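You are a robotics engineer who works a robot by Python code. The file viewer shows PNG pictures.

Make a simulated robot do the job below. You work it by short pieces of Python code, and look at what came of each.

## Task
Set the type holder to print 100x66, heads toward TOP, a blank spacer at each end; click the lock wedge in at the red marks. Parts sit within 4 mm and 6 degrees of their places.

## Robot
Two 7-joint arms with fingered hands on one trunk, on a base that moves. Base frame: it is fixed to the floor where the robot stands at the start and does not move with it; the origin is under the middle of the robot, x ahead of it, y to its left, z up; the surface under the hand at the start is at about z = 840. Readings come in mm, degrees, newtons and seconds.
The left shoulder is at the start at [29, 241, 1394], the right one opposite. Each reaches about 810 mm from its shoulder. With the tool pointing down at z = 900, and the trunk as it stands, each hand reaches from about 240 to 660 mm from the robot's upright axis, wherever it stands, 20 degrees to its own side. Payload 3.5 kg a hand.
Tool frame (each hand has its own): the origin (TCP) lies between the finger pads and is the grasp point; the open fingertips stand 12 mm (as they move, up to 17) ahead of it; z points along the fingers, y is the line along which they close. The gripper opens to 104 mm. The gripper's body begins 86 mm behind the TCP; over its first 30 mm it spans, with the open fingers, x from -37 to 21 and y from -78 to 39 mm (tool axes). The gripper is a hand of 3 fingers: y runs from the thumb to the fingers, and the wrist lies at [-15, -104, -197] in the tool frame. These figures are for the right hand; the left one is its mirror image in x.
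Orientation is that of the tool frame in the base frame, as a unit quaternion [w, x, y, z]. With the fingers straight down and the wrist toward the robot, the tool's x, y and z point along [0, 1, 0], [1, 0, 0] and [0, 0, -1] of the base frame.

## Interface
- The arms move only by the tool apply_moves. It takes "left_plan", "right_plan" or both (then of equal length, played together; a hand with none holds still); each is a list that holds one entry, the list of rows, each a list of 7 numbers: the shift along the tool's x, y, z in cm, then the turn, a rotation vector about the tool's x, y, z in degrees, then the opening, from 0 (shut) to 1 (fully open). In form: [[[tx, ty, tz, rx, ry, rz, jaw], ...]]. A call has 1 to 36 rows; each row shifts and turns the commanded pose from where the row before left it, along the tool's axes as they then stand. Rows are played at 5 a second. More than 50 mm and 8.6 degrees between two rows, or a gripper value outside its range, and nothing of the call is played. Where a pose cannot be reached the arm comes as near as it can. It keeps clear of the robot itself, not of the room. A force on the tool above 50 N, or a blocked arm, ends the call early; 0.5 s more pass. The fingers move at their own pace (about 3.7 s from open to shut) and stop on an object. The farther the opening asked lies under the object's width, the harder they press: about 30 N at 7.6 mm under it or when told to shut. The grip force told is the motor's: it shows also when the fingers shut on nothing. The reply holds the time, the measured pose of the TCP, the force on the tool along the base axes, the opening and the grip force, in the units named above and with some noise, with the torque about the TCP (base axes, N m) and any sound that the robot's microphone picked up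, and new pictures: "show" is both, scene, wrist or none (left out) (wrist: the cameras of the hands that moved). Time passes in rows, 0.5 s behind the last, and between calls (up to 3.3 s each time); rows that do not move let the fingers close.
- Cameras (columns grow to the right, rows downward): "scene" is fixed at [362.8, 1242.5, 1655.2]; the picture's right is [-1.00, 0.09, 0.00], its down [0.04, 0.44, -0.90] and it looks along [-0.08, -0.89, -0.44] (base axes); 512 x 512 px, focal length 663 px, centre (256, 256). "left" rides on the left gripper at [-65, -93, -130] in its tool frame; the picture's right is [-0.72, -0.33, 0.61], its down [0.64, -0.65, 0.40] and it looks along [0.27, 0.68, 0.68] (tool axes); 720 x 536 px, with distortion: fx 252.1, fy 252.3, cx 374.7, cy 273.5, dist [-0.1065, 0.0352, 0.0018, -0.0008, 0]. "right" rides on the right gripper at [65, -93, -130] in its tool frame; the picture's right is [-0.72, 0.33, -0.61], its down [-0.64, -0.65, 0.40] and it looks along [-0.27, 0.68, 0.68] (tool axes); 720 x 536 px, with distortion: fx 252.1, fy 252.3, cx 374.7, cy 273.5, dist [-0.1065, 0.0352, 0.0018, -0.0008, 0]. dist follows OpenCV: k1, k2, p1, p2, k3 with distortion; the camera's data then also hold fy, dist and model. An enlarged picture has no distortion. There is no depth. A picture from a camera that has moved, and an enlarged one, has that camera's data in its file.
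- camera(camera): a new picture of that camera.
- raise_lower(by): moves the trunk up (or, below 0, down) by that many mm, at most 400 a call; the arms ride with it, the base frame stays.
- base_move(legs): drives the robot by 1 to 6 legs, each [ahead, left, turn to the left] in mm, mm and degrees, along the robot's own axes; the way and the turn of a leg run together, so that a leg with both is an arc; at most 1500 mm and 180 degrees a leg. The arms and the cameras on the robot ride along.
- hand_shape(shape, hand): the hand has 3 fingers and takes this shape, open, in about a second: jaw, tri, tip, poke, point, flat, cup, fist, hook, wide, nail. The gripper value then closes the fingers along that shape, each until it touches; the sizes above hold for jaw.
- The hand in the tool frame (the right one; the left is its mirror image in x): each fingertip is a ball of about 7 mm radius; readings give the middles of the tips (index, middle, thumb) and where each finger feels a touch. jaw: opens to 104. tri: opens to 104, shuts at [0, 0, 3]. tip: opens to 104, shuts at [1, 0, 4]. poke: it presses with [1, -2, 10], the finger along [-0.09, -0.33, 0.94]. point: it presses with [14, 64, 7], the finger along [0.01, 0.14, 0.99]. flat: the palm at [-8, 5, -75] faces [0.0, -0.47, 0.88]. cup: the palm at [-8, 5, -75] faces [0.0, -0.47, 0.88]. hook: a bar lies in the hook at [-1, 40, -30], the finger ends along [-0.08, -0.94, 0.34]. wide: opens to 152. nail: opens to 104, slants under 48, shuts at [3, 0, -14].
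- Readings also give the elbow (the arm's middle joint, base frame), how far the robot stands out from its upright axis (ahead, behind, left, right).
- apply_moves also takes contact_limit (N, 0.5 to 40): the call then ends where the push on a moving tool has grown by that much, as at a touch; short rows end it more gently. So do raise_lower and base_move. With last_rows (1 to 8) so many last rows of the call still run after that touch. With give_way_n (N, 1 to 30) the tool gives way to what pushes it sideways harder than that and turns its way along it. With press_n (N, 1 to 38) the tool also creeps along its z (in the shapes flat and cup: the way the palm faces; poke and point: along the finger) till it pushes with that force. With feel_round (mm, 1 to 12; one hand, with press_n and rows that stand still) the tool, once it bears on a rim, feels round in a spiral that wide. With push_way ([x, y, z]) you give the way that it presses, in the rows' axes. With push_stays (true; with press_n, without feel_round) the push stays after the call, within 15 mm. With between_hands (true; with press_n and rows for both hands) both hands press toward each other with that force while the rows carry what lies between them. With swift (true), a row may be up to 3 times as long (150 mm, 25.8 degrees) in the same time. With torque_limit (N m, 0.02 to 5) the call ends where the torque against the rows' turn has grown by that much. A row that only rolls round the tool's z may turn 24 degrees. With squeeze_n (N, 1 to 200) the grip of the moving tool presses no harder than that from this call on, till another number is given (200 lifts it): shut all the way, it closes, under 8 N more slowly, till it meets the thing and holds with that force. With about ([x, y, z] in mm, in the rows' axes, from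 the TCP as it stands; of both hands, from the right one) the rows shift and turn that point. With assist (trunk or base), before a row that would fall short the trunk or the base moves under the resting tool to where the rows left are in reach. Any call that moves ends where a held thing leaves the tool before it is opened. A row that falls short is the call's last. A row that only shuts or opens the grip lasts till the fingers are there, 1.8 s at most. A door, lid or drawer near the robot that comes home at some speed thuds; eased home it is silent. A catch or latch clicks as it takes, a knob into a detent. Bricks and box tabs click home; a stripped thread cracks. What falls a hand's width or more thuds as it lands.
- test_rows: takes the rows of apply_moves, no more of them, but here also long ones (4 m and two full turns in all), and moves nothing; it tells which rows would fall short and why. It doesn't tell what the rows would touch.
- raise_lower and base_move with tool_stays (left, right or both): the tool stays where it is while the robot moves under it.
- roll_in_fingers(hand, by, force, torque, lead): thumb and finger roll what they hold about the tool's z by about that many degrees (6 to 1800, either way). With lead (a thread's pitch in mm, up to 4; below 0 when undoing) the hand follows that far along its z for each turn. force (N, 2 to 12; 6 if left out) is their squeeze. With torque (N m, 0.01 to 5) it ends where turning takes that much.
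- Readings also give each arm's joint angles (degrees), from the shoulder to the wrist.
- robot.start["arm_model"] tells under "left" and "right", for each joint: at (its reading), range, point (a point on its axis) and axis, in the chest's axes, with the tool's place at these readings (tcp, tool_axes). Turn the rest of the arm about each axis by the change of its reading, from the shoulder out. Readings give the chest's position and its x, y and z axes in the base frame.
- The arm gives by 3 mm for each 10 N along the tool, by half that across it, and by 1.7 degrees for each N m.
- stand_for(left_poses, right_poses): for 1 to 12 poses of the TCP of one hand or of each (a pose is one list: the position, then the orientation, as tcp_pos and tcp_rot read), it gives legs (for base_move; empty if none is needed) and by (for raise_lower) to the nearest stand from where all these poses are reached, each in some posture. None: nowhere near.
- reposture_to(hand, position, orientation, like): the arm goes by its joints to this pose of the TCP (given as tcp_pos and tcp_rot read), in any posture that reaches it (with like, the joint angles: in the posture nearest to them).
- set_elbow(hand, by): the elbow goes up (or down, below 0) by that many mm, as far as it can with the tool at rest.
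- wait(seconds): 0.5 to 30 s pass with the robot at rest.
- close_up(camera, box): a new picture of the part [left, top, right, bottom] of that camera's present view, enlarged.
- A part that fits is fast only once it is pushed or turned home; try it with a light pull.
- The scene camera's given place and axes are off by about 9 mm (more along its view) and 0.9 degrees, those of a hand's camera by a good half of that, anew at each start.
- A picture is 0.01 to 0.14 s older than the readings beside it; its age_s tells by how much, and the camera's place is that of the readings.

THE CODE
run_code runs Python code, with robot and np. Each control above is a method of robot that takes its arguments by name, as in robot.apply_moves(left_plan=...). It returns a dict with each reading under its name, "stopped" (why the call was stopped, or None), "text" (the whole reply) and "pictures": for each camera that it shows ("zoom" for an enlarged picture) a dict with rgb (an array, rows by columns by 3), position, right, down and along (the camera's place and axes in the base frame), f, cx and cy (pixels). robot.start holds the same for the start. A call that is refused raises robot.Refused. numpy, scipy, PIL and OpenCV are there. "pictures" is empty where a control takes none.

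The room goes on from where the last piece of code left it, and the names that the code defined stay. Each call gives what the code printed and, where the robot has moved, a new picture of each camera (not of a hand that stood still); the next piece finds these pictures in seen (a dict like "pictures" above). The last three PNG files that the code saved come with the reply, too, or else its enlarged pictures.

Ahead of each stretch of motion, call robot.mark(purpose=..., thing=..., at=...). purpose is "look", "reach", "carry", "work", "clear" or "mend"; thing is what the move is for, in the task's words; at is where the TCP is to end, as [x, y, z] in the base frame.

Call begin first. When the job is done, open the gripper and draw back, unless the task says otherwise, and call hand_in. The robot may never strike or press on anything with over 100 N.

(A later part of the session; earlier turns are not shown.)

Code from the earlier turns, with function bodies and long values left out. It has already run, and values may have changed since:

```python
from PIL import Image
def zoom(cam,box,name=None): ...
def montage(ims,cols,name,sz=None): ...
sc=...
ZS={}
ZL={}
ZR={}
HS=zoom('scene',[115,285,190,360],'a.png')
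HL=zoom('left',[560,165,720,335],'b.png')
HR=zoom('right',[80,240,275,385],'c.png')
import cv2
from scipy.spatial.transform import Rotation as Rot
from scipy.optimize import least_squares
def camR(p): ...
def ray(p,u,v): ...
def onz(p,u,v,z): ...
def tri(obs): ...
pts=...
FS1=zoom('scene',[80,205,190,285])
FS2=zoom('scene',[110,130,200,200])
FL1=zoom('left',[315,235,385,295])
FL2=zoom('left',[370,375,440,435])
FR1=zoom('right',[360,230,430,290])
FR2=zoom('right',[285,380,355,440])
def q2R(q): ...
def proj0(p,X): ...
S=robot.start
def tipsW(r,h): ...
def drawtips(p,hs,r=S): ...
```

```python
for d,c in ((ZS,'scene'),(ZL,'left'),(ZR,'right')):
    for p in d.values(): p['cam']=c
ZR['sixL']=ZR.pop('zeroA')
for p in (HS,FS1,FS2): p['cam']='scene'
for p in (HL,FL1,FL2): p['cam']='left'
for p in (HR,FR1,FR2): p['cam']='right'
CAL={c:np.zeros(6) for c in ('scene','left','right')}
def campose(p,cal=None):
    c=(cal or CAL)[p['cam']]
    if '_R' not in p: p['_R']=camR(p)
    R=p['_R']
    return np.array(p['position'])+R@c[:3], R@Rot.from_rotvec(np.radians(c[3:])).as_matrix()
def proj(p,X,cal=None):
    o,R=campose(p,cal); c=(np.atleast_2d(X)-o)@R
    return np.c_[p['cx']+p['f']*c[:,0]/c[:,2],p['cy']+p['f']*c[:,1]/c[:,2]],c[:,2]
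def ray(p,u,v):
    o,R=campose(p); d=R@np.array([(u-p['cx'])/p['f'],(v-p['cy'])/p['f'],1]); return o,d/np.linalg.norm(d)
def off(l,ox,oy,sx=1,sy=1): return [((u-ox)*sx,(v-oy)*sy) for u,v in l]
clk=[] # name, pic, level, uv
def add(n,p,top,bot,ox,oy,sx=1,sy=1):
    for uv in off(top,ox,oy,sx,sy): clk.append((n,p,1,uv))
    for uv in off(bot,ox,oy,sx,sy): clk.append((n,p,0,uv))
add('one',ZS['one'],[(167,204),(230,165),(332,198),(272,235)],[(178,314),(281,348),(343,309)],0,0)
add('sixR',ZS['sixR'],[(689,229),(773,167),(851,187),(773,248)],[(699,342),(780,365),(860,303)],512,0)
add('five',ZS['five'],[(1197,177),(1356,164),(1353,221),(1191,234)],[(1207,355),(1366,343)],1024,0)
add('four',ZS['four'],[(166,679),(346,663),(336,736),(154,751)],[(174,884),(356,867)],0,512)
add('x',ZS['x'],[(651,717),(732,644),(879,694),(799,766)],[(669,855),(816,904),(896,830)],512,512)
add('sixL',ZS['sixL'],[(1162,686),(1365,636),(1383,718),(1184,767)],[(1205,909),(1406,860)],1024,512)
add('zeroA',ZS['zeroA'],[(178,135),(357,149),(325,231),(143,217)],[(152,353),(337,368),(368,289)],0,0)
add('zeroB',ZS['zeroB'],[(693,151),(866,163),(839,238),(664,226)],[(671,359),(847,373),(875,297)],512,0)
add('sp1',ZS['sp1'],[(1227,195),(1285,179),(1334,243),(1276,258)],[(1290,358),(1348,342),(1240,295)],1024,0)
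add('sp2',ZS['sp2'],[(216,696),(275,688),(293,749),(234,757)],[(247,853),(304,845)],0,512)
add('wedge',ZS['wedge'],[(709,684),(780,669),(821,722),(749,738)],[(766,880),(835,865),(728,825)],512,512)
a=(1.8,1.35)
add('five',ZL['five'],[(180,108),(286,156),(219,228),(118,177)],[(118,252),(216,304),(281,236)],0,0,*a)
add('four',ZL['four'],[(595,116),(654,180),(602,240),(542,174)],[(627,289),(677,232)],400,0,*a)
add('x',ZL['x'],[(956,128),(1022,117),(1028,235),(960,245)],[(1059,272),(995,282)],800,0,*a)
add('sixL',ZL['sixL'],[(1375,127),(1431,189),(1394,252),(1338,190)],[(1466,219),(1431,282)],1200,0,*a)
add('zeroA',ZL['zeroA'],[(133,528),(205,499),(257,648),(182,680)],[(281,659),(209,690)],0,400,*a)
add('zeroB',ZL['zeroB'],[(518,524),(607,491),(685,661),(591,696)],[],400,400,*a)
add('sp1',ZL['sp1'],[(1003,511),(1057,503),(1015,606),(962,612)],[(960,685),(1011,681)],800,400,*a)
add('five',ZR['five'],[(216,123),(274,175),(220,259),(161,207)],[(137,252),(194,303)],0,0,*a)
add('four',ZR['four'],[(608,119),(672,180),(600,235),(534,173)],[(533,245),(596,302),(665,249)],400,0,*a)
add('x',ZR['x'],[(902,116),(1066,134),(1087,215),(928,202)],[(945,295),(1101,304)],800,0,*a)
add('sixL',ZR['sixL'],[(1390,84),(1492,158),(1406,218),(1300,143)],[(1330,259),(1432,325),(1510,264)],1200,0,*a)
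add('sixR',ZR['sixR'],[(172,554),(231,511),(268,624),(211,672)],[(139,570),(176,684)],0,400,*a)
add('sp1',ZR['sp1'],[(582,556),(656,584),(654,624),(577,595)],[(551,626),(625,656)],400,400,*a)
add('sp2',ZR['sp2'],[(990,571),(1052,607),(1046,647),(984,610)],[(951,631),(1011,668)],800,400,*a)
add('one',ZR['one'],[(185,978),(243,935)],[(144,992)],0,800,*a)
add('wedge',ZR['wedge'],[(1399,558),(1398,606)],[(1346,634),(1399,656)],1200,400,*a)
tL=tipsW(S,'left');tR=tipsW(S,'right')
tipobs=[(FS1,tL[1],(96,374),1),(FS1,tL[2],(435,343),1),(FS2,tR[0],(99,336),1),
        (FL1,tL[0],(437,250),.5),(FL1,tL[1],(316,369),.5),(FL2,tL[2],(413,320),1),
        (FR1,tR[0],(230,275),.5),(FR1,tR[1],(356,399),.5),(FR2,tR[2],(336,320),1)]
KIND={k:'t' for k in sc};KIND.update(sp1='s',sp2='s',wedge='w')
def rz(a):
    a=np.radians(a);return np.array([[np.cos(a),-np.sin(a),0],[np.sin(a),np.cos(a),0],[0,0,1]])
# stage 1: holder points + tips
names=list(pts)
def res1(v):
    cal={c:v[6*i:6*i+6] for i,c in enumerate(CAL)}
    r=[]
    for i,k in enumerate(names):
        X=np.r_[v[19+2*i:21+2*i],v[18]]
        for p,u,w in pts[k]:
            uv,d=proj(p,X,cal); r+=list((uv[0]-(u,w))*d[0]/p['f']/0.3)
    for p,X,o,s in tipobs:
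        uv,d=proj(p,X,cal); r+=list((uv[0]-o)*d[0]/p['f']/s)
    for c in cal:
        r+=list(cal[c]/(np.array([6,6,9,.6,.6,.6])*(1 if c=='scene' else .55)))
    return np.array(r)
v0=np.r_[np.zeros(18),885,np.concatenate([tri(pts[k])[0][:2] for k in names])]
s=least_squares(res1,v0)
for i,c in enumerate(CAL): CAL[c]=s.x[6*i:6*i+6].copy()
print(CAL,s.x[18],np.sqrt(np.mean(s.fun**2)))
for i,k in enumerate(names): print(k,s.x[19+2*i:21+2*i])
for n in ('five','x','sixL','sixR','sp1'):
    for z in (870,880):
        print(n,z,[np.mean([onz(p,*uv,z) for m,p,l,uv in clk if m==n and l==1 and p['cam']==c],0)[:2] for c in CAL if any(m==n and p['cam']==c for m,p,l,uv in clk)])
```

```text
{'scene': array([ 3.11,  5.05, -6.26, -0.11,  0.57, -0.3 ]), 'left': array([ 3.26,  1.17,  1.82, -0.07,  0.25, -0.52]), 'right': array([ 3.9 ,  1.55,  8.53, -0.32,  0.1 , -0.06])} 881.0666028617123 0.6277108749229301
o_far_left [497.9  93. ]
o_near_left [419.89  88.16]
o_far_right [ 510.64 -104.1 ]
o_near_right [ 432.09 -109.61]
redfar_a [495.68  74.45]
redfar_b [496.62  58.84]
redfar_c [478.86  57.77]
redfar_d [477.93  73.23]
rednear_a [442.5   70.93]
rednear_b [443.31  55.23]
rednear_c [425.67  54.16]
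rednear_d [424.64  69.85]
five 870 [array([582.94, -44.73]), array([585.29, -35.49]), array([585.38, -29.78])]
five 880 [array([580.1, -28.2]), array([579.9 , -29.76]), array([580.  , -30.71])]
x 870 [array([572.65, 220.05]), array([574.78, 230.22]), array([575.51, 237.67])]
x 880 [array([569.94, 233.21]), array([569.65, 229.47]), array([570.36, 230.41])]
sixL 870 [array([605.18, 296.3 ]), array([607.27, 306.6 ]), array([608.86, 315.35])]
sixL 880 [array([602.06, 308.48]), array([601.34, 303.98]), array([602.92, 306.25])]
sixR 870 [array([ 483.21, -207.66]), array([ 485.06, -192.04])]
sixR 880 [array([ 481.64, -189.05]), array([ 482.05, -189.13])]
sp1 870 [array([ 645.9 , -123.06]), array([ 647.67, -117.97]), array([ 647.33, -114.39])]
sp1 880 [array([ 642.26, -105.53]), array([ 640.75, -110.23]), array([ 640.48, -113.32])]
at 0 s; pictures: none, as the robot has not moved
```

```python
P={}
for c in CAL: P['cal_'+c]=CAL[c].copy()
P['z0']=np.array([852.]);P['dim_t']=np.array([26,20,26.]);P['dim_s']=np.array([26,10,24.]);P['dim_w']=np.array([26,14,34.])
for n in sc:
    T=np.array([onz(p,*uv,878 if n!='wedge' else 886)[:2] for m,p,l,uv in clk if m==n and l==1 and p['cam']=='scene'])
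    e1=(T[1]-T[0]+T[2]-T[3])/2;e2=(T[2]-T[1]+T[3]-T[0])/2
    e=e1 if np.linalg.norm(e1)>np.linalg.norm(e2) else e2
    P[n]=np.r_[T.mean(0),(np.degrees(np.arctan2(e[1],e[0]))+90)%180-90]
    print(n,P[n],np.linalg.norm(e1),np.linalg.norm(e2))
P['hold']=np.array([465.,-8,3.7,881]) # x,y,yaw,ztop
P['hdim']=np.array([78.2,198,17.7,35.4,65,80.6]) # W,L, mark x0,x1,y0,y1
SG=np.array([[1,1],[-1,1],[-1,-1],[1,-1]])
def corners(P,n,r=0):
    d=P['dim_'+KIND[n]];x,y,a=P[n]
    L=np.array([[sx*(d[0]/2-r),sy*(d[1]/2-r),z] for z in (r,d[2]-r) for sx,sy in SG])
    return L@rz(a).T+[x,y,P['z0'][0]]
def H2W(P,L): return np.atleast_2d(L)@rz(P['hold'][2]).T+P['hold'][[0,1,3]]
def hpts(P):
    W,L,x0,x1,y0,y1=P['hdim']
    return dict(zip(names,H2W(P,[[W/2,L/2,0],[-W/2,L/2,0],[W/2,-L/2,0],[-W/2,-L/2,0],[x1,y1,.2],[x1,y0,.2],[x0,y0,.2],[x0,y1,.2],[-x0,y1,.2],[-x0,y0,.2],[-x1,y0,.2],[-x1,y1,.2]])))
def calof(P): return {c:P['cal_'+c] for c in CAL}
assoc=[]
for n,p,l,uv in clk:
    q,_=proj(p,corners(P,n)[4*l:4*l+4]); assoc.append(4*l+int(np.argmin(np.linalg.norm(q-uv,axis=1))))
def solve(fun,keys,P,**kw):
    sizes=[len(P[k]) for k in keys]
    def un(v):
        Q=dict(P);i=0
        for k,n in zip(keys,sizes): Q[k]=v[i:i+n].copy();i+=n
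        return Q
    s=least_squares(lambda v:fun(un(v)),np.concatenate([P[k] for k in keys]).astype(float),**kw)
    try: sd=un(np.sqrt(np.diag(np.linalg.inv(s.jac.T@s.jac))))
    except Exception: sd=None
    return un(s.x),s,sd
def priors(P):
    cal=calof(P);r=[]
    for p,X,o,s in tipobs:
        uv,d=proj(p,X,cal); r+=list((uv[0]-o)*d[0]/p['f']/s)
    for c in cal: r+=list(cal[c]/(np.array([6,6,9,.6,.6,.6])*(1 if c=='scene' else .55)))
    return r
def res2(P):
    cal=calof(P);r=[];hp=hpts(P)
    for k in names:
        for p,u,w in pts[k]:
            uv,d=proj(p,hp[k],cal); r+=list((uv[0]-(u,w))*d[0]/p['f']/0.4)
    C={n:corners(P,n,0.2) for n in sc}
    for (n,p,l,o),i in zip(clk,assoc):
        uv,d=proj(p,C[n][i],cal); r+=list((uv[0]-o)*d[0]/p['f']/0.4)
    return np.array(r+priors(P))
P,s,sd=solve(res2,list(P),P,loss='soft_l1')
CAL.update(calof(P))
for k in P: print(k,P[k],sd[k])
print(np.sqrt(np.mean(s.fun**2)),np.abs(s.fun).max(), np.array(priors(P)))
```

```text
one [ 559.13 -282.39  -35.89] 19.118981148224755 26.84609434093179
sixR [ 481.96 -192.77   59.06] 27.480388538883517 18.186624158529245
five [580.67 -31.51   4.43] 27.14689748447535 18.961660931410727
four [623.49 151.05   3.8 ] 26.961917298371233 18.960123010035844
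x [570.48 230.57 -30.57] 18.697581243540036 26.50131402866729
sixL [602.68 306.05  17.49] 26.9744541768156 18.245381172043427
zeroA [444.24 256.58 -11.71] 26.55440373121175 18.85773160014244
zeroB [404.05 198.45 -11.21] 26.622444424777896 18.832556606203674
sp1 [ 642.99 -109.04  -63.  ] 10.704802315505425 26.686203749089973
sp2 [ 620.75 -239.19  -75.66] 11.239774452260367 26.760410647548728
wedge [ 669.09 -307.63  -65.11] 14.48054784823473 27.446813402870337
cal_scene [  6.    -0.71 -15.16  -0.4    0.49  -0.23] [2.49 1.17 3.4  0.04 0.11 0.07]
cal_left [ 4.22  1.11  0.59 -0.03  0.03 -0.43] [0.63 0.64 0.78 0.13 0.11 0.08]
cal_right [ 2.41  0.76  7.48 -0.55  0.51 -0.24] [0.52 0.64 0.8  0.14 0.09 0.07]
z0 [849.46] [1.08]
dim_t [27.45 19.38 25.64] [0.11 0.1  0.14]
dim_s [27.13 11.66 21.73] [0.22 0.16 0.19]
dim_w [27.72 14.62 33.07] [0.6  0.31 0.31]
one [ 560.76 -282.52  -35.79] [1.11 0.96 0.65]
sixR [ 483.17 -192.88   58.72] [0.89 0.71 0.52]
five [582.56 -32.39   3.84] [0.82 0.49 0.39]
four [626.01 150.31   3.79] [0.85 0.52 0.45]
x [572.5  230.33 -30.95] [0.78 0.57 0.43]
sixL [605.18 305.98  17.39] [0.9  0.74 0.41]
zeroA [445.02 256.61 -12.08] [0.64 0.59 0.51]
zeroB [404.45 198.45 -12.21] [0.57 0.53 0.51]
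sp1 [ 646.79 -116.82  -63.23] [1.01 0.68 0.44]
sp2 [ 624.07 -247.1   -75.53] [1.14 0.93 0.56]
wedge [ 671.85 -309.28  -66.25] [1.31 1.16 0.66]
hold [466.08  -9.58   3.61 877.32] [0.65 0.44 0.13 0.98]
hdim [ 79.07 199.03  17.94  35.89  65.21  80.92] [0.32 0.49 0.12 0.14 0.23 0.25]
0.5969349561551058 2.4658949930523657 [ 0.62 -0.   -0.15  0.53  0.12 -0.66  0.76  1.79 -0.69 -0.07 -0.38 -0.99  0.55  0.07 -0.12  0.42  0.45 -0.99  1.   -0.12 -1.68 -0.67  0.82 -0.38  1.28  0.34
  0.12 -0.1   0.09 -1.31  0.73  0.23  1.51 -1.66  1.55 -0.73]
at 0 s; pictures: none, as the robot has not moved
```

```python
def zoom(cam,box,name=None):
    r=robot.close_up(camera=cam,box=[float(b) for b in box])
    p=r['pictures']['zoom'];p['cam']=cam
    if name: Image.fromarray(p['rgb']).save(name)
    return p
def gam(im,g=0.5): return (255*(im/255.)**g).astype(np.uint8)
E1=zoom('scene',[137,290,163,316]);E2=zoom('scene',[138,325,164,351])
E3=zoom('right',[105,255,170,310]);E4=zoom('right',[215,320,260,360])
E5=zoom('left',[580,255,655,315]);E6=zoom('left',[680,175,720,225])
montage([gam(E1['rgb']),gam(E2['rgb'])],2,'a.png')
montage([gam(e['rgb']) for e in (E3,E4,E5,E6)],2,'b.png')
```

```text
at 0 s; pictures: a.png, b.png
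```

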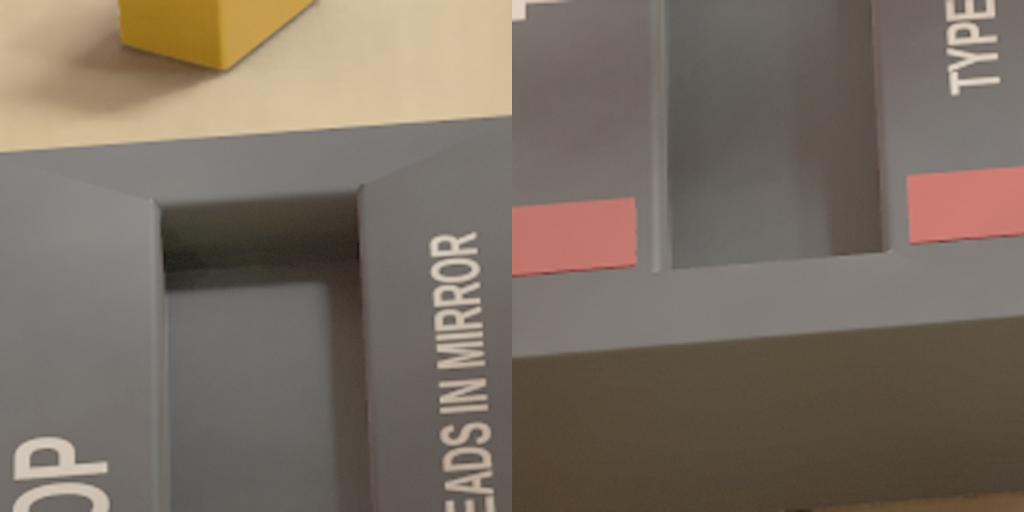

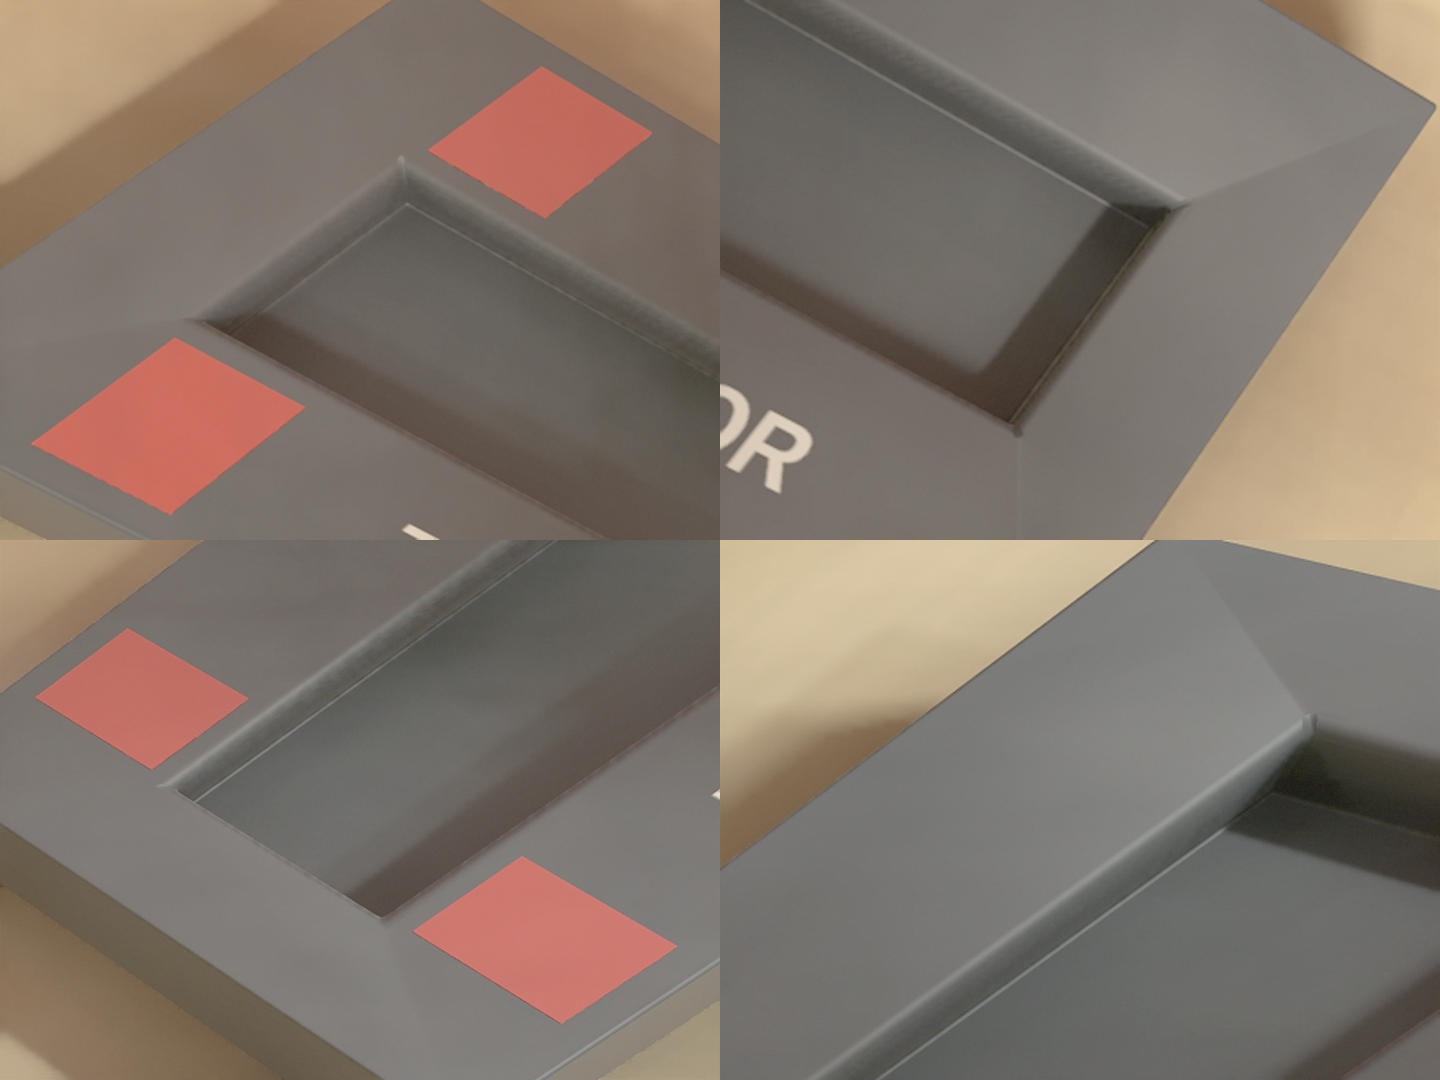

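```python
def W2H(P,X): return (np.atleast_2d(X)-P['hold'][[0,1,3]])@rz(P['hold'][2])
zt=P['hold'][3]
for nm,p,uv,dz in [('cham far right',E1,(152,199),0),('cham near right',E1,(363,185),0),('in far right',E1,(160,210),-1.3),('in near right',E1,(357,198),-1.3),
  ('cham far left',E2,(654-512,273),0),('cham near left',E2,(894-512,252),0),
  ('cham far left',E3,(401,157),0),('cham near left',E3,(190,319),0),('in near left',E3,(206,322),-1.3),
  ('cham far right',E4,(1190-720,202),0),('cham near right',E4,(1019-720,437),0),('in far right',E4,(1170-720,209),-1.3),('in near right',E4,(1013-720,424),-1.3),
  ('cham far left',E5,(160,786-540),0),('in far left',E5,(177,790-540),-1.3),('in near left',E5,(383,918-540),-1.3),('cham far right',E6,(1311-720,714-540),0)]:
    print(nm,W2H(P,onz(p,*uv,zt+dz))[0])
X,e=tri([(E1,166,273),(E4,1152-720,229),(E6,1274-720,792-540)]);print('floor far right',W2H(P,X),e)
for z in (-10,-12,-14,-16): print(z,W2H(P,onz(E3,407,204,zt+z)),W2H(P,onz(E1,166,273,zt+z)),W2H(P,onz(E6,554,252,zt+z)))
# top-down views of the parts
def topview(p,c,z,half=25,res=8,yaw=0):
    n=int(2*half*res);g=(np.arange(n)-n/2+.5)/res
    U,V=np.meshgrid(g,g)
    L=np.c_[-V.ravel(),-U.ravel(),np.zeros(n*n)]@rz(yaw).T+[c[0],c[1],z]
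    uv,_=proj(p,L)
    return cv2.remap(p['rgb'],uv[:,0].reshape(n,n).astype('f4'),uv[:,1].reshape(n,n).astype('f4'),cv2.INTER_LINEAR)
montage([topview(ZS[n],P[n],P['z0'][0]+27) for n in ('one','sixR','sixL','x','zeroA','zeroB','four','five')],4,'a.png')
montage([topview(d[n],P[n],P['z0'][0]+27) for d,n in ((ZR,'one'),(ZR,'sixR'),(ZL,'sixL'),(ZL,'x'),(ZL,'zeroA'),(ZL,'zeroB'),(ZR,'x'),(ZL,'five'))],4,'b.png')
```

```text
cham far right [ 15.17 -82.51   0.  ]
cham near right [-15.16 -82.12   0.  ]
in far right [ 14.12 -81.41  -1.3 ]
in near right [-14.19 -80.73  -1.3 ]
cham far left [15.63 82.83  0.  ]
cham near left [-15.64  82.47   0.  ]
cham far left [15.55 82.48  0.  ]
cham near left [-15.04  81.85   0.  ]
in near left [-14.15  80.83  -1.3 ]
cham far right [ 15.28 -82.46   0.  ]
cham near right [-15.24 -82.45   0.  ]
in far right [ 13.9  -81.19  -1.3 ]
in near right [-14.07 -81.2   -1.3 ]
cham far left [15.56 82.42  0.  ]
in far left [14.1  81.19 -1.3 ]
in near left [-14.32  81.23  -1.3 ]
cham far right [ 15.24 -82.47   0.  ]
floor far right [[ 14.1  -81.59 -12.08]] [0.1, 0.1, 0.1]
-10 [[ 13.5   80.32 -10.  ]] [[ 13.87 -78.13 -10.  ]] [[ 13.61 -80.   -10.  ]]
-12 [[ 14.09  80.94 -12.  ]] [[ 13.98 -81.52 -12.  ]] [[ 14.11 -81.42 -12.  ]]
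-14 [[ 14.68  81.55 -14.  ]] [[ 14.09 -84.91 -14.  ]] [[ 14.61 -82.85 -14.  ]]
-16 [[ 15.27  82.17 -16.  ]] [[ 14.19 -88.3  -16.  ]] [[ 15.11 -84.27 -16.  ]]
at 0 s; pictures: a.png, b.png
```

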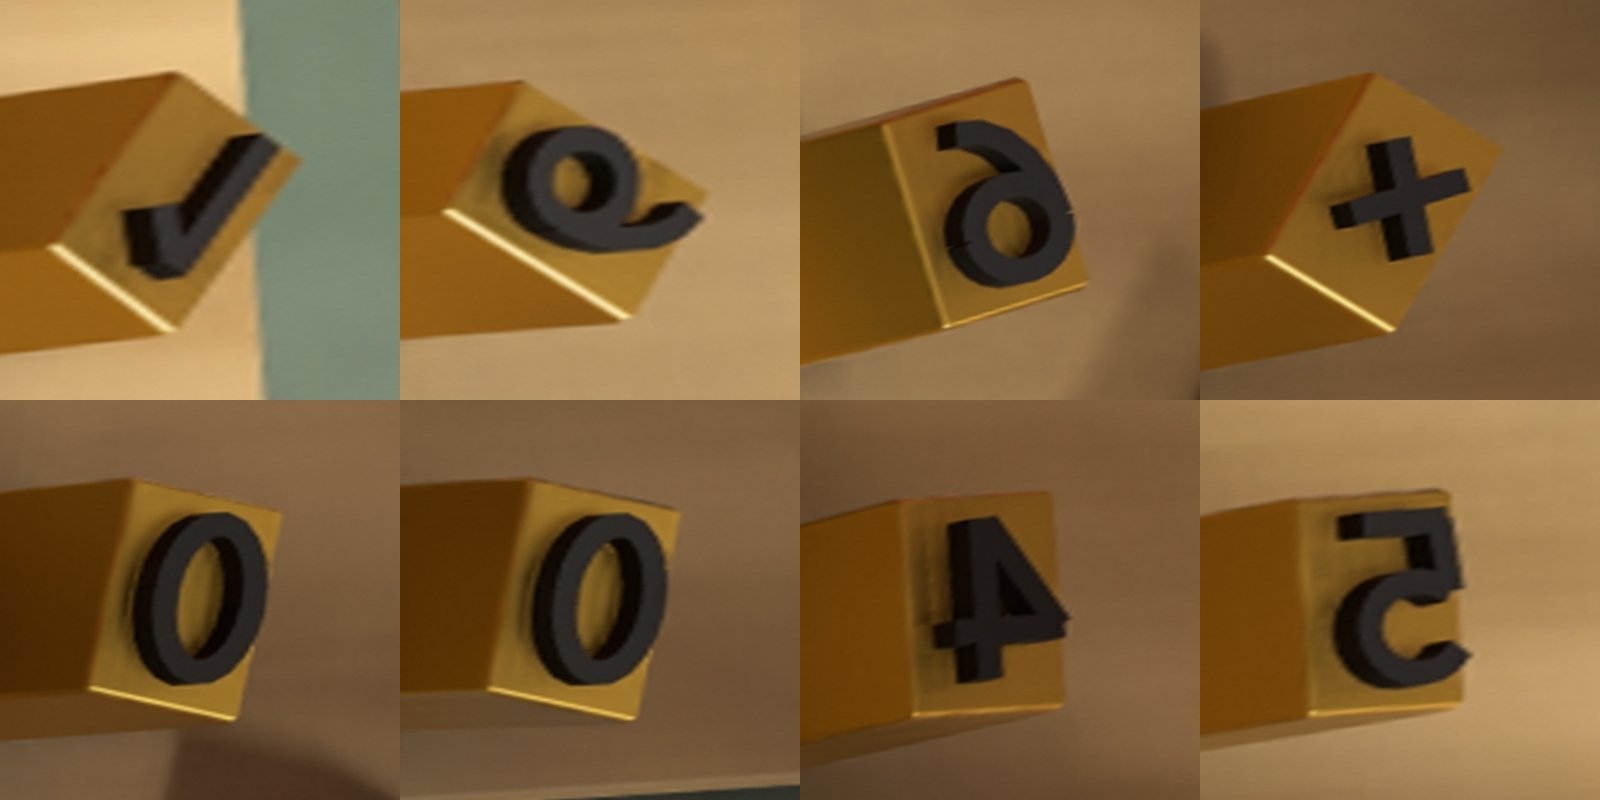

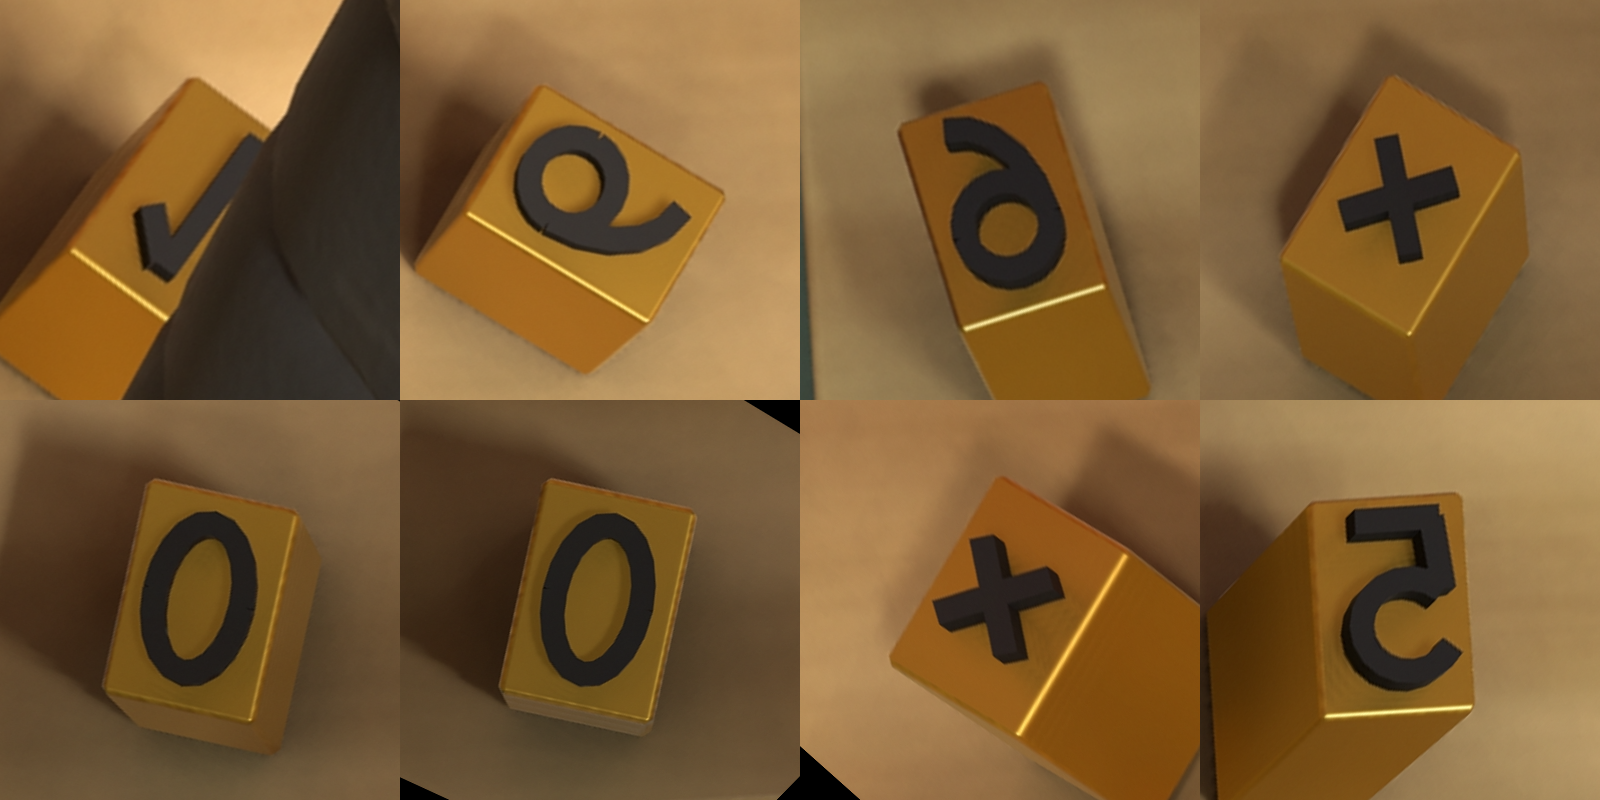

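```python
AM=S['arm_model']
def fk(h,q,full=False):
    m=AM[h];R=np.eye(3);t=np.zeros(3);ptsj=[]
    for a,p,ax,qq in zip(m['at'],m['point'],m['axis'],q):
        ax=np.array(ax)/np.linalg.norm(ax);p=np.array(p)
        ptsj.append(R@p+t)
        th=np.radians(qq-a);K=np.array([[0,-ax[2],ax[1]],[ax[2],0,-ax[0]],[-ax[1],ax[0],0]])
        Ri=np.eye(3)+np.sin(th)*K+(1-np.cos(th))*K@K
        t=R@(p-Ri@p)+t;R=R@Ri
    out=(R@np.array(m['tcp'])+t,R@np.array(m['tool_axes']).T)
    return out+(ptsj,) if full else out
def Rdown(psi):
    a=np.radians(psi);y=np.array([np.cos(a),np.sin(a),0]);z=np.array([0,0,-1.]);return np.c_[np.cross(y,z),y,z]
def R2q(R):
    q=Rot.from_matrix(R).as_quat();return [float(q[3]),float(q[0]),float(q[1]),float(q[2])]
CH=np.array(S['chest position']);CR=np.array(S['chest axes']).T
print(CR@fk('left',S['left_joint angles'])[0]+CH)
F=zoom('scene',[0,430,160,512],'a.png')
G=zoom('right',[0,300,300,536],'b.png')
G2=zoom('left',[400,300,720,536],'c.png')
sp=dict(S['pictures']['scene'],cam='scene')
for nm,uv,z in [('tablecorner',(205,447),840),('tablecorner2',(181,254),840),('foot',(108,505),20),('base',(256,505),250),('base',(256,505),150)]: print(nm,onz(sp,*uv,z))
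for uv in [(296,250),(310,100),(330,275),(315,415),(330,350)]:
    o,d=ray(sp,*uv);print(uv,o+d*(0-o[1])/d[1],o+d*(100-o[1])/d[1])
```

```text
[ 457.97  264.93 1153.79]
tablecorner [356.95 365.92 840.  ]
tablecorner2 [ 403.22 -395.46  840.  ]
foot [ 666.54 -289.74   20.  ]
base [224.36 -38.09 250.  ]
base [ 214.9  -129.72  150.  ]
(296, 250) [ 148.03    0.   1036.74] [ 164.74  100.   1086.55]
(310, 100) [ 132.08    0.   1357.35] [ 150.07  100.   1381.65]
(330, 275) [ 70.58   0.   972.64] [  93.46  100.   1027.56]
(315, 415) [ 85.09   0.   582.99] [106.82 100.   668.92]
(330, 350) [ 58.94   0.   773.8 ] [ 82.74 100.   844.55]
at 0 s; pictures: a.png, b.png, c.png
```

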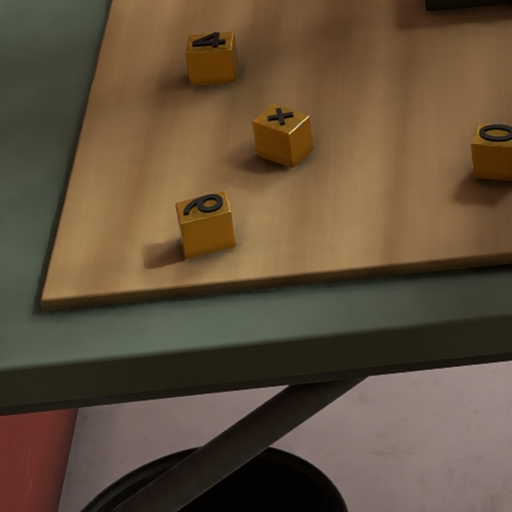

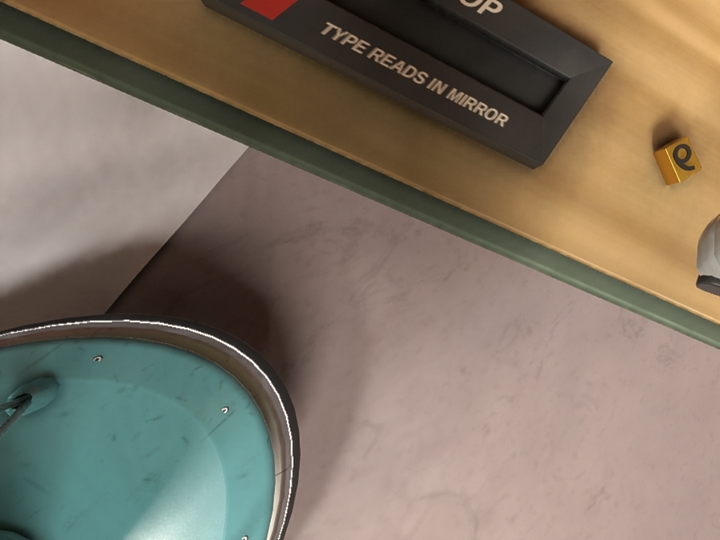

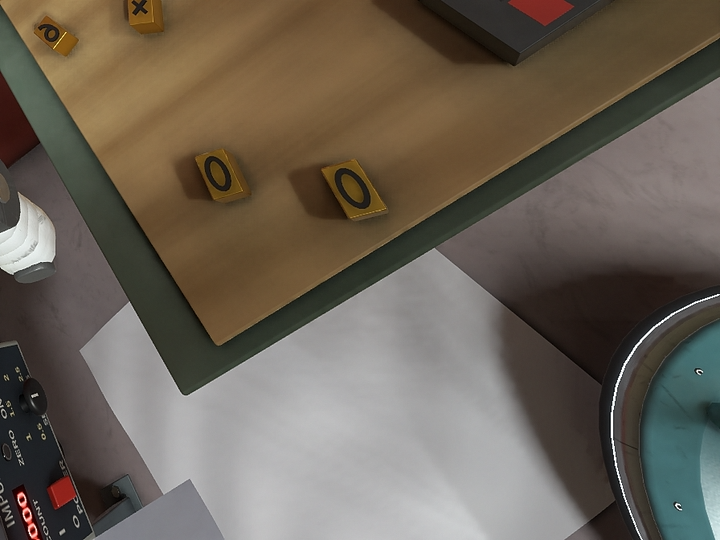

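```python
def ik(h,pos,R,ch,cr,q0=None,tries=4,seed=0):
    rng=np.random.default_rng(seed);rg=np.array(AM[h]['range'])
    pl=cr.T@(np.array(pos)-ch);Rl=cr.T@R;best=None
    for t in range(tries):
        s0=np.array(q0 if (q0 is not None and t==0) else np.array([20,35,-10,80,0,-40,0])+(t>0)*rng.normal(size=7)*[20,20,40,20,80,50,80],float)
        s0=np.clip(s0,rg[:,0]+6,rg[:,1]-6)
        def f(q):
            p,Rr=fk(h,q);return np.r_[p-pl,300*Rot.from_matrix(Rr.T@Rl).as_rotvec(),0.002*(q-s0)]
        s=least_squares(f,s0,bounds=(rg[:,0]+5,rg[:,1]-5),max_nfev=60)
        e=np.linalg.norm(s.fun[:6])
        if best is None or e<best[0]-0.01: best=(e,s.x)
        if e<0.3: break
    return best
cell={'spA':-74.95,'one':-58.55,'z1':-38.25,'z2':-17.95,'x':2.35,'s1':22.65,'s2':42.95,'spB':59.35,'wedge':73.4}
def cellW(k): return H2W(P,[0,cell[k],0])[0]
cands=[('right','sp2',104.5),('right','sp2',-75.5),('right','sp1',-63.2),('right','sp1',116.8),('left','sp1',-63.2),('right','wedge',-66.3),('right','wedge',113.7),('right','one',144.2),('left','sixR',-121.3),('right','sixR',-121.3),('right','sixR',58.7),('left','zeroA',-12),('left','zeroB',-12),('left','x',-31),('left','sixL',17.4)]
poses=[(h,n,np.r_[P[n][:2],873],a) for h,n,a in cands]+[('right','c_spA',cellW('spA')+[0,0,12],3.6),('right','c_wedge',cellW('wedge')+[0,0,20],3.6),('left','c_z1',cellW('z1')+[0,0,12],3.6),('right','c_s1',cellW('s1')+[0,0,12],183.6),('right','c_one',cellW('one')+[0,0,12],183.6)]
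for h,n,p,a in poses:
    print(h,n,a,robot.stand_for(**{h+'_poses':[list(map(float,p))+R2q(Rdown(a))]}))
```

```text
right sp2 104.5 {'stopped': None, 'text': 'legs: [[150.0, -75.0, 0.0]]\nby: -200.0', 'legs': [[150.0, -75.0, 0.0]], 'by': -200.0, 'pictures': {}}
right sp2 -75.5 {'stopped': None, 'text': 'legs: [[75.0, 0.0, 0.0]]\nby: -200.0', 'legs': [[75.0, 0.0, 0.0]], 'by': -200.0, 'pictures': {}}
right sp1 -63.2 {'stopped': None, 'text': 'legs: [[75.0, 0.0, 0.0]]\nby: -300.0', 'legs': [[75.0, 0.0, 0.0]], 'by': -300.0, 'pictures': {}}
right sp1 116.8 {'stopped': None, 'text': 'legs: [[150.0, 0.0, 0.0]]\nby: -300.0', 'legs': [[150.0, 0.0, 0.0]], 'by': -300.0, 'pictures': {}}
left sp1 -63.2 {'stopped': None, 'text': 'legs: [[150.0, -75.0, 0.0]]\nby: -200.0', 'legs': [[150.0, -75.0, 0.0]], 'by': -200.0, 'pictures': {}}
right wedge -66.3 {'stopped': None, 'text': 'legs: [[75.0, 0.0, 0.0]]\nby: -300.0', 'legs': [[75.0, 0.0, 0.0]], 'by': -300.0, 'pictures': {}}
right wedge 113.7 {'stopped': None, 'text': 'legs: [[225.0, -75.0, 0.0]]\nby: -200.0', 'legs': [[225.0, -75.0, 0.0]], 'by': -200.0, 'pictures': {}}
right one 144.2 {'stopped': None, 'text': 'legs: [[150.0, 0.0, 0.0]]\nby: -200.0', 'legs': [[150.0, 0.0, 0.0]], 'by': -200.0, 'pictures': {}}
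left sixR -121.3 {'stopped': None, 'text': 'legs: [[150.0, -150.0, 0.0]]\nby: -100.0', 'legs': [[150.0, -150.0, 0.0]], 'by': -100.0, 'pictures': {}}
right sixR -121.3 {'stopped': None, 'text': 'legs: []\nby: -300.0', 'legs': [], 'by': -300.0, 'pictures': {}}
right sixR 58.7 {'stopped': None, 'text': 'legs: []\nby: -100.0', 'legs': [], 'by': -100.0, 'pictures': {}}
left zeroA -12 {'stopped': None, 'text': 'legs: []\nby: 0.0', 'legs': [], 'by': 0.0, 'pictures': {}}
left zeroB -12 {'stopped': None, 'text': 'legs: []\nby: 0.0', 'legs': [], 'by': 0.0, 'pictures': {}}
left x -31 {'stopped': None, 'text': 'legs: []\nby: -200.0', 'legs': [], 'by': -200.0, 'pictures': {}}
left sixL 17.4 {'stopped': None, 'text': 'legs: []\nby: -200.0', 'legs': [], 'by': -200.0, 'pictures': {}}
right c_spA 3.6 {'stopped': None, 'text': 'legs: []\nby: -100.0', 'legs': [], 'by': -100.0, 'pictures': {}}
right c_wedge 3.6 {'stopped': None, 'text': 'legs: []\nby: -100.0', 'legs': [], 'by': -100.0, 'pictures': {}}
left c_z1 3.6 {'stopped': None, 'text': 'legs: []\nby: -100.0', 'legs': [], 'by': -100.0, 'pictures': {}}
right c_s1 183.6 {'stopped': None, 'text': 'legs: [[150.0, 0.0, 0.0]]\nby: -200.0', 'legs': [[150.0, 0.0, 0.0]], 'by': -200.0, 'pictures': {}}
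right c_one 183.6 {'stopped': None, 'text': 'legs: [[75.0, 75.0, 0.0]]\nby: -200.0', 'legs': [[75.0, 75.0, 0.0]], 'by': -200.0, 'pictures': {}}
at 0 s; pictures: scene
```

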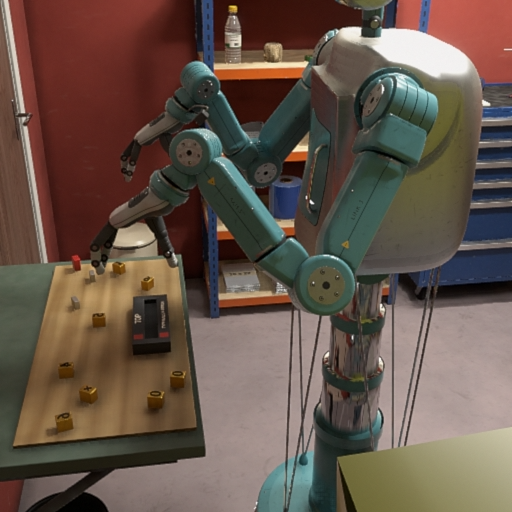

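```python
import time,datetime
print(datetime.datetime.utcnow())
def rows_from(p0,R0,seq,jaw=0.5):
    rows=[];p,R=np.array(p0,float),R0
    for i,(p1,R1) in enumerate(seq):
        j=jaw[i] if hasattr(jaw,'__len__') else jaw
        rows.append([float(a) for a in np.r_[R.T@(np.array(p1)-p)/10,np.degrees(Rot.from_matrix(R.T@R1).as_rotvec()),j]]);p,R=np.array(p1,float),R1
    return rows
def emul(st,h,wp):
    bx,by,hd,dz=st
    seq=[(rz(-hd)@(np.array(p)-[bx,by,dz]),Rdown(a-hd)) for p,a in wp]
    return robot.test_rows(**{h+'_plan':[rows_from(S[h+'_tcp_pos'],q2R(S[h+'_tcp_rot']),seq)]})
def pp(n,a,c,b=3.6):
    g=np.r_[P[n][:2],873];t=cellW(c)+[0,0,12];u=np.array([0,0,60])
    return [(g+u,a),(g,a),(g+u,a),(t+u,b),(t,b),(t+u,b)]
for st in [(130,-40,0,-150),(120,-40,0,-170)]:
    print(st)
    print(emul(st,'right',pp('sp2',-75.5,'spA')+pp('one',144.2,'one')+pp('sp1',-63.2,'spB')+pp('wedge',-66.3,'wedge'))['text'])
    print(emul(st,'left',pp('zeroB',-12,'z1')+pp('zeroA',-12,'z2')+pp('x',-31,'x')+pp('sixL',17.4,'s1')+pp('sixR',-121.3,'s2')+pp('sp1',-63.2,'spB'))['text'])
```

```text
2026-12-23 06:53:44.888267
(130, -40, 0, -150)
every row is in reach
right fingertips at the last pose, as now bent (base frame): [[389.0, 113.0, 1096.0], [391.0, 96.0, 1095.0], [273.0, 100.0, 1096.0]]
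Traceback (most recent call last):
  File "code13", line 20, in <module>
    print(emul(st,'left',pp('zeroB',-12,'z1')+pp('zeroA',-12,'z2')+pp('x',-31,'x')+pp('sixL',17.4,'s1')+pp('sixR',-121.3,'s2')+pp('sp1',-63.2,'spB'))['text'])
          ~~~~^^^^^^^^^^^^^^^^^^^^^^^^^^^^^^^^^^^^^^^^^^^^^^^^^^^^^^^^^^^^^^^^^^^^^^^^^^^^^^^^^^^^^^^^^^^^^^^^^^^^^^^^^^^^^^^^^^^^^^^^^^^^^^^^^^^^^^^
  File "code13", line 13, in emul
    return robot.test_rows(**{h+'_plan':[rows_from(S[h+'_tcp_pos'],q2R(S[h+'_tcp_rot']),seq)]})
           ~~~~~~~~~~~~~~~^^^^^^^^^^^^^^^^^^^^^^^^^^^^^^^^^^^^^^^^^^^^^^^^^^^^^^^^^^^^^^^^^^^^^
Refused: row 31 goes too far
at 0 s; pictures: scene
```

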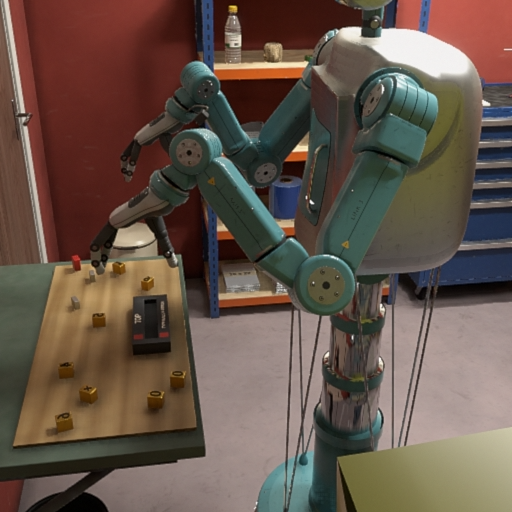

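```python
for st in [(130,-40,0,-150),(120,-40,0,-170),(130,-60,0,-150),(130,-40,-5,-150),(130,0,-10,-150)]:
    print(st)
    print(' R',emul(st,'right',pp('sp2',-75.5,'spA')+pp('one',144.2,'one')+pp('sp1',-63.2,'spB')+pp('wedge',-66.3,'wedge'))['text'].split('\n')[:-1])
    print(' R6',emul(st,'right',pp('sixR',-121.3,'s2'))['text'].split('\n')[:-1])
    print(' L',emul(st,'left',pp('zeroB',-12,'z1')+pp('zeroA',-12,'z2')+pp('x',-31,'x')+pp('sixL',17.4,'s1'))['text'].split('\n')[:-1])
    print(' L6',emul(st,'left',pp('sixL',17.4,'s1')+pp('sixR',-121.3,'s2'))['text'].split('\n')[:-1])
```

```text
(130, -40, 0, -150)
 R ['every row is in reach']
 R6 ['right hand would fall short: row 1, 2, 3, 4 (row 1: joint 6, 7 at its end (1 is at the shoulder); short by 39.0 mm and 37.0 degrees; another posture of the arm reaches the last pose; with assist the robot looks for a place from which the rows are in reach)']
 L ['left hand would fall short: row 1, 2, 3, 4, 7, 8, 10, 11, 12 (row 1: joint 4 at its end (1 is at the shoulder); short by 76.0 mm and 4.0 degrees; another posture of the arm reaches the last pose; with assist the robot looks for a place from which the rows are in reach)']
 L6 ['left hand would fall short: row 7, 8, 9 (row 7: the arm would meet the other arm; short by 14.0 mm and 8.0 degrees; another posture of the arm reaches the last pose; with assist the robot looks for a place from which the rows are in reach)']
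(120, -40, 0, -170)
 R ['every row is in reach']
 R6 ['right hand would fall short: row 1, 2, 3, 4 (row 1: joint 3, 7 at its end (1 is at the shoulder); short by 19.0 mm and 19.0 degrees; another posture of the arm reaches the last pose; with assist the robot looks for a place from which the rows are in reach)']
 L ['left hand would fall short: row 1, 2, 3, 4, 7, 8, 9, 10 (row 1: joint 4 at its end (1 is at the shoulder); short by 69.0 mm and 4.0 degrees; another posture of the arm reaches the last pose; with assist the robot looks for a place from which the rows are in reach)']
 L6 ['left hand would fall short: row 7, 8, 9 (row 7: the arm would meet the other arm; short by 11.0 mm and 6.0 degrees; another posture of the arm reaches the last pose; with assist the robot looks for a place from which the rows are in reach)']
(130, -60, 0, -150)
 R ['every row is in reach']
 R6 ['right hand would fall short: row 1, 2, 3, 4 (row 1: joint 6, 7 at its end (1 is at the shoulder); short by 39.0 mm and 37.0 degrees; another posture of the arm reaches the last pose; with assist the robot looks for a place from which the rows are in reach)']
 L ['left hand would fall short: row 1, 2, 3, 4, 7, 8, 9, 10 (row 1: joint 4 at its end (1 is at the shoulder); short by 73.0 mm and 4.0 degrees; another posture of the arm reaches the last pose; with assist the robot looks for a place from which the rows are in reach)']
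 L6 ['left hand would fall short: row 8, 9 (row 8: the arm would meet the other arm; short by 56.0 mm and 1.0 degrees; another posture of the arm reaches the last pose; with assist the robot looks for a place from which the rows are in reach)']
(130, -40, -5, -150)
 R ['every row is in reach']
 R6 ['right hand would fall short: row 1, 2, 3, 4 (row 1: joint 6, 7 at its end (1 is at the shoulder); short by 32.0 mm and 31.0 degrees; another posture of the arm reaches the last pose; with assist the robot looks for a place from which the rows are in reach)']
 L ['left hand would fall short: row 1, 2, 3, 4, 7, 8, 9, 10 (row 1: joint 4 at its end (1 is at the shoulder); short by 99.0 mm and 3.0 degrees; another posture of the arm reaches the last pose; with assist the robot looks for a place from which the rows are in reach)']
 L6 ['every row is in reach']
(130, 0, -10, -150)
 R ['every row is in reach']
 R6 ['right hand would fall short: row 1, 2, 3, 4 (row 1: joint 6, 7 at its end (1 is at the shoulder); short by 23.0 mm and 23.0 degrees; another posture of the arm reaches the last pose; with assist the robot looks for a place from which the rows are in reach)']
 L ['left hand would fall short: row 1, 2, 3, 4, 7, 8, 9, 10 (row 1: joint 4 at its end (1 is at the shoulder); short by 123.0 mm and 1.0 degrees; another posture of the arm reaches the last pose; with assist the robot looks for a place from which the rows are in reach)']
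 L6 ['every row is in reach']
at 0 s; pictures: scene
```

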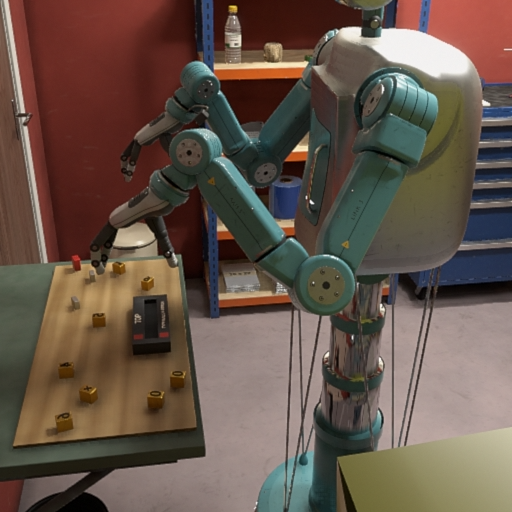

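```python
def wrist(h,p,a): return np.array(p)+Rdown(a)@np.array([-15 if h=='right' else 15,-104,-197])
def pp(n,a,c,b=3.6):
    g=np.r_[P[n][:2],873];t=cellW(c)+[0,0,12];u=np.array([0,0,45])
    return [(g+u,a),(g,a),(g+u,a),(t+u,b),(t,b),(t+u,b)]
RS=pp('sp2',-75.5,'spA')+pp('one',144.2,'one')+pp('sp1',-63.2,'spB')+pp('wedge',-66.3,'wedge')
LS=pp('zeroB',-12,'z1')+pp('zeroA',-12,'z2')+pp('x',-31,'x')+pp('sixL',17.4,'s1')+pp('sixR',-121.3,'s2')
WR=np.array([wrist('right',*w) for w in RS]);WL=np.array([wrist('left',*w) for w in LS])
out=[]
for bx in range(80,161,10):
  for by in range(-120,21,10):
    for hd in (-10,-5,0,5,10):
      for dz in range(-160,1,10):
        d=np.r_[np.linalg.norm(WR-(rz(hd)@[29,-241,1394]+[bx,by,dz]),axis=1),np.linalg.norm(WL-(rz(hd)@[29,241,1394]+[bx,by,dz]),axis=1)]
        out.append((min(d.min()-240,580-d.max()),bx,by,hd,dz,d.min(),d.max()))
out.sort(reverse=True)
for o in out[:5]: print(np.array(o))
for o in [o for o in out if o[3]==0 and o[1]<=140][:5]: print(np.array(o))
def emul2(st,wl,wr):
    bx,by,hd,dz=st;pl={}
    n=max(len(wl),len(wr))
    for h,wp in (('left',wl),('right',wr)):
        wp=wp+[wp[-1]]*(n-len(wp))
        pl[h+'_plan']=[rows_from(S[h+'_tcp_pos'],q2R(S[h+'_tcp_rot']),[(rz(-hd)@(np.array(p)-[bx,by,dz]),Rdown(a-hd)) for p,a in wp])]
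    return [l for l in robot.test_rows(**pl)['text'].split('\n') if 'fingertips' not in l]
for st in [(130,-70,0,-80),(130,-90,0,-90),(140,-80,0,-70),(120,-90,0,-100)]:
    print(st)
    print(' R',emul2(st,[((560,200,1060),0)],RS))
    print(' L',emul2(st,LS[:18],[((600,-380,980),0)]))
    print(' L',emul2(st,LS[12:],[((600,-380,980),0)]))
```

```text
[  41.93  160.   -110.     10.    -70.    281.93  537.01]
[  40.51  150.   -110.     10.    -80.    280.51  539.1 ]
[  38.48  160.   -120.     10.    -80.    278.48  538.27]
[  38.45  160.   -100.     10.    -70.    278.45  540.17]
[  38.19  160.   -110.     10.    -60.    289.42  541.81]
[ 21.67 140.   -50.     0.   -60.   261.91 558.33]
[ 20.43 140.   -40.     0.   -60.   260.43 559.21]
[ 18.75 130.   -50.     0.   -70.   259.14 561.25]
[ 17.65 130.   -40.     0.   -70.   257.65 561.48]
[ 16.94 140.   -60.     0.   -60.   263.77 563.06]
(130, -70, 0, -80)
 R ['every row is in reach']
 L ['every row is in reach']
 L ['every row is in reach']
(130, -90, 0, -90)
 R ['every row is in reach']
 L ['every row is in reach']
 L ['every row is in reach']
(140, -80, 0, -70)
 R ['every row is in reach']
 L ['every row is in reach']
 L ['every row is in reach']
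(120, -90, 0, -100)
 R ['every row is in reach']
 L ['every row is in reach']
 L ['every row is in reach']
at 0 s; pictures: scene
```

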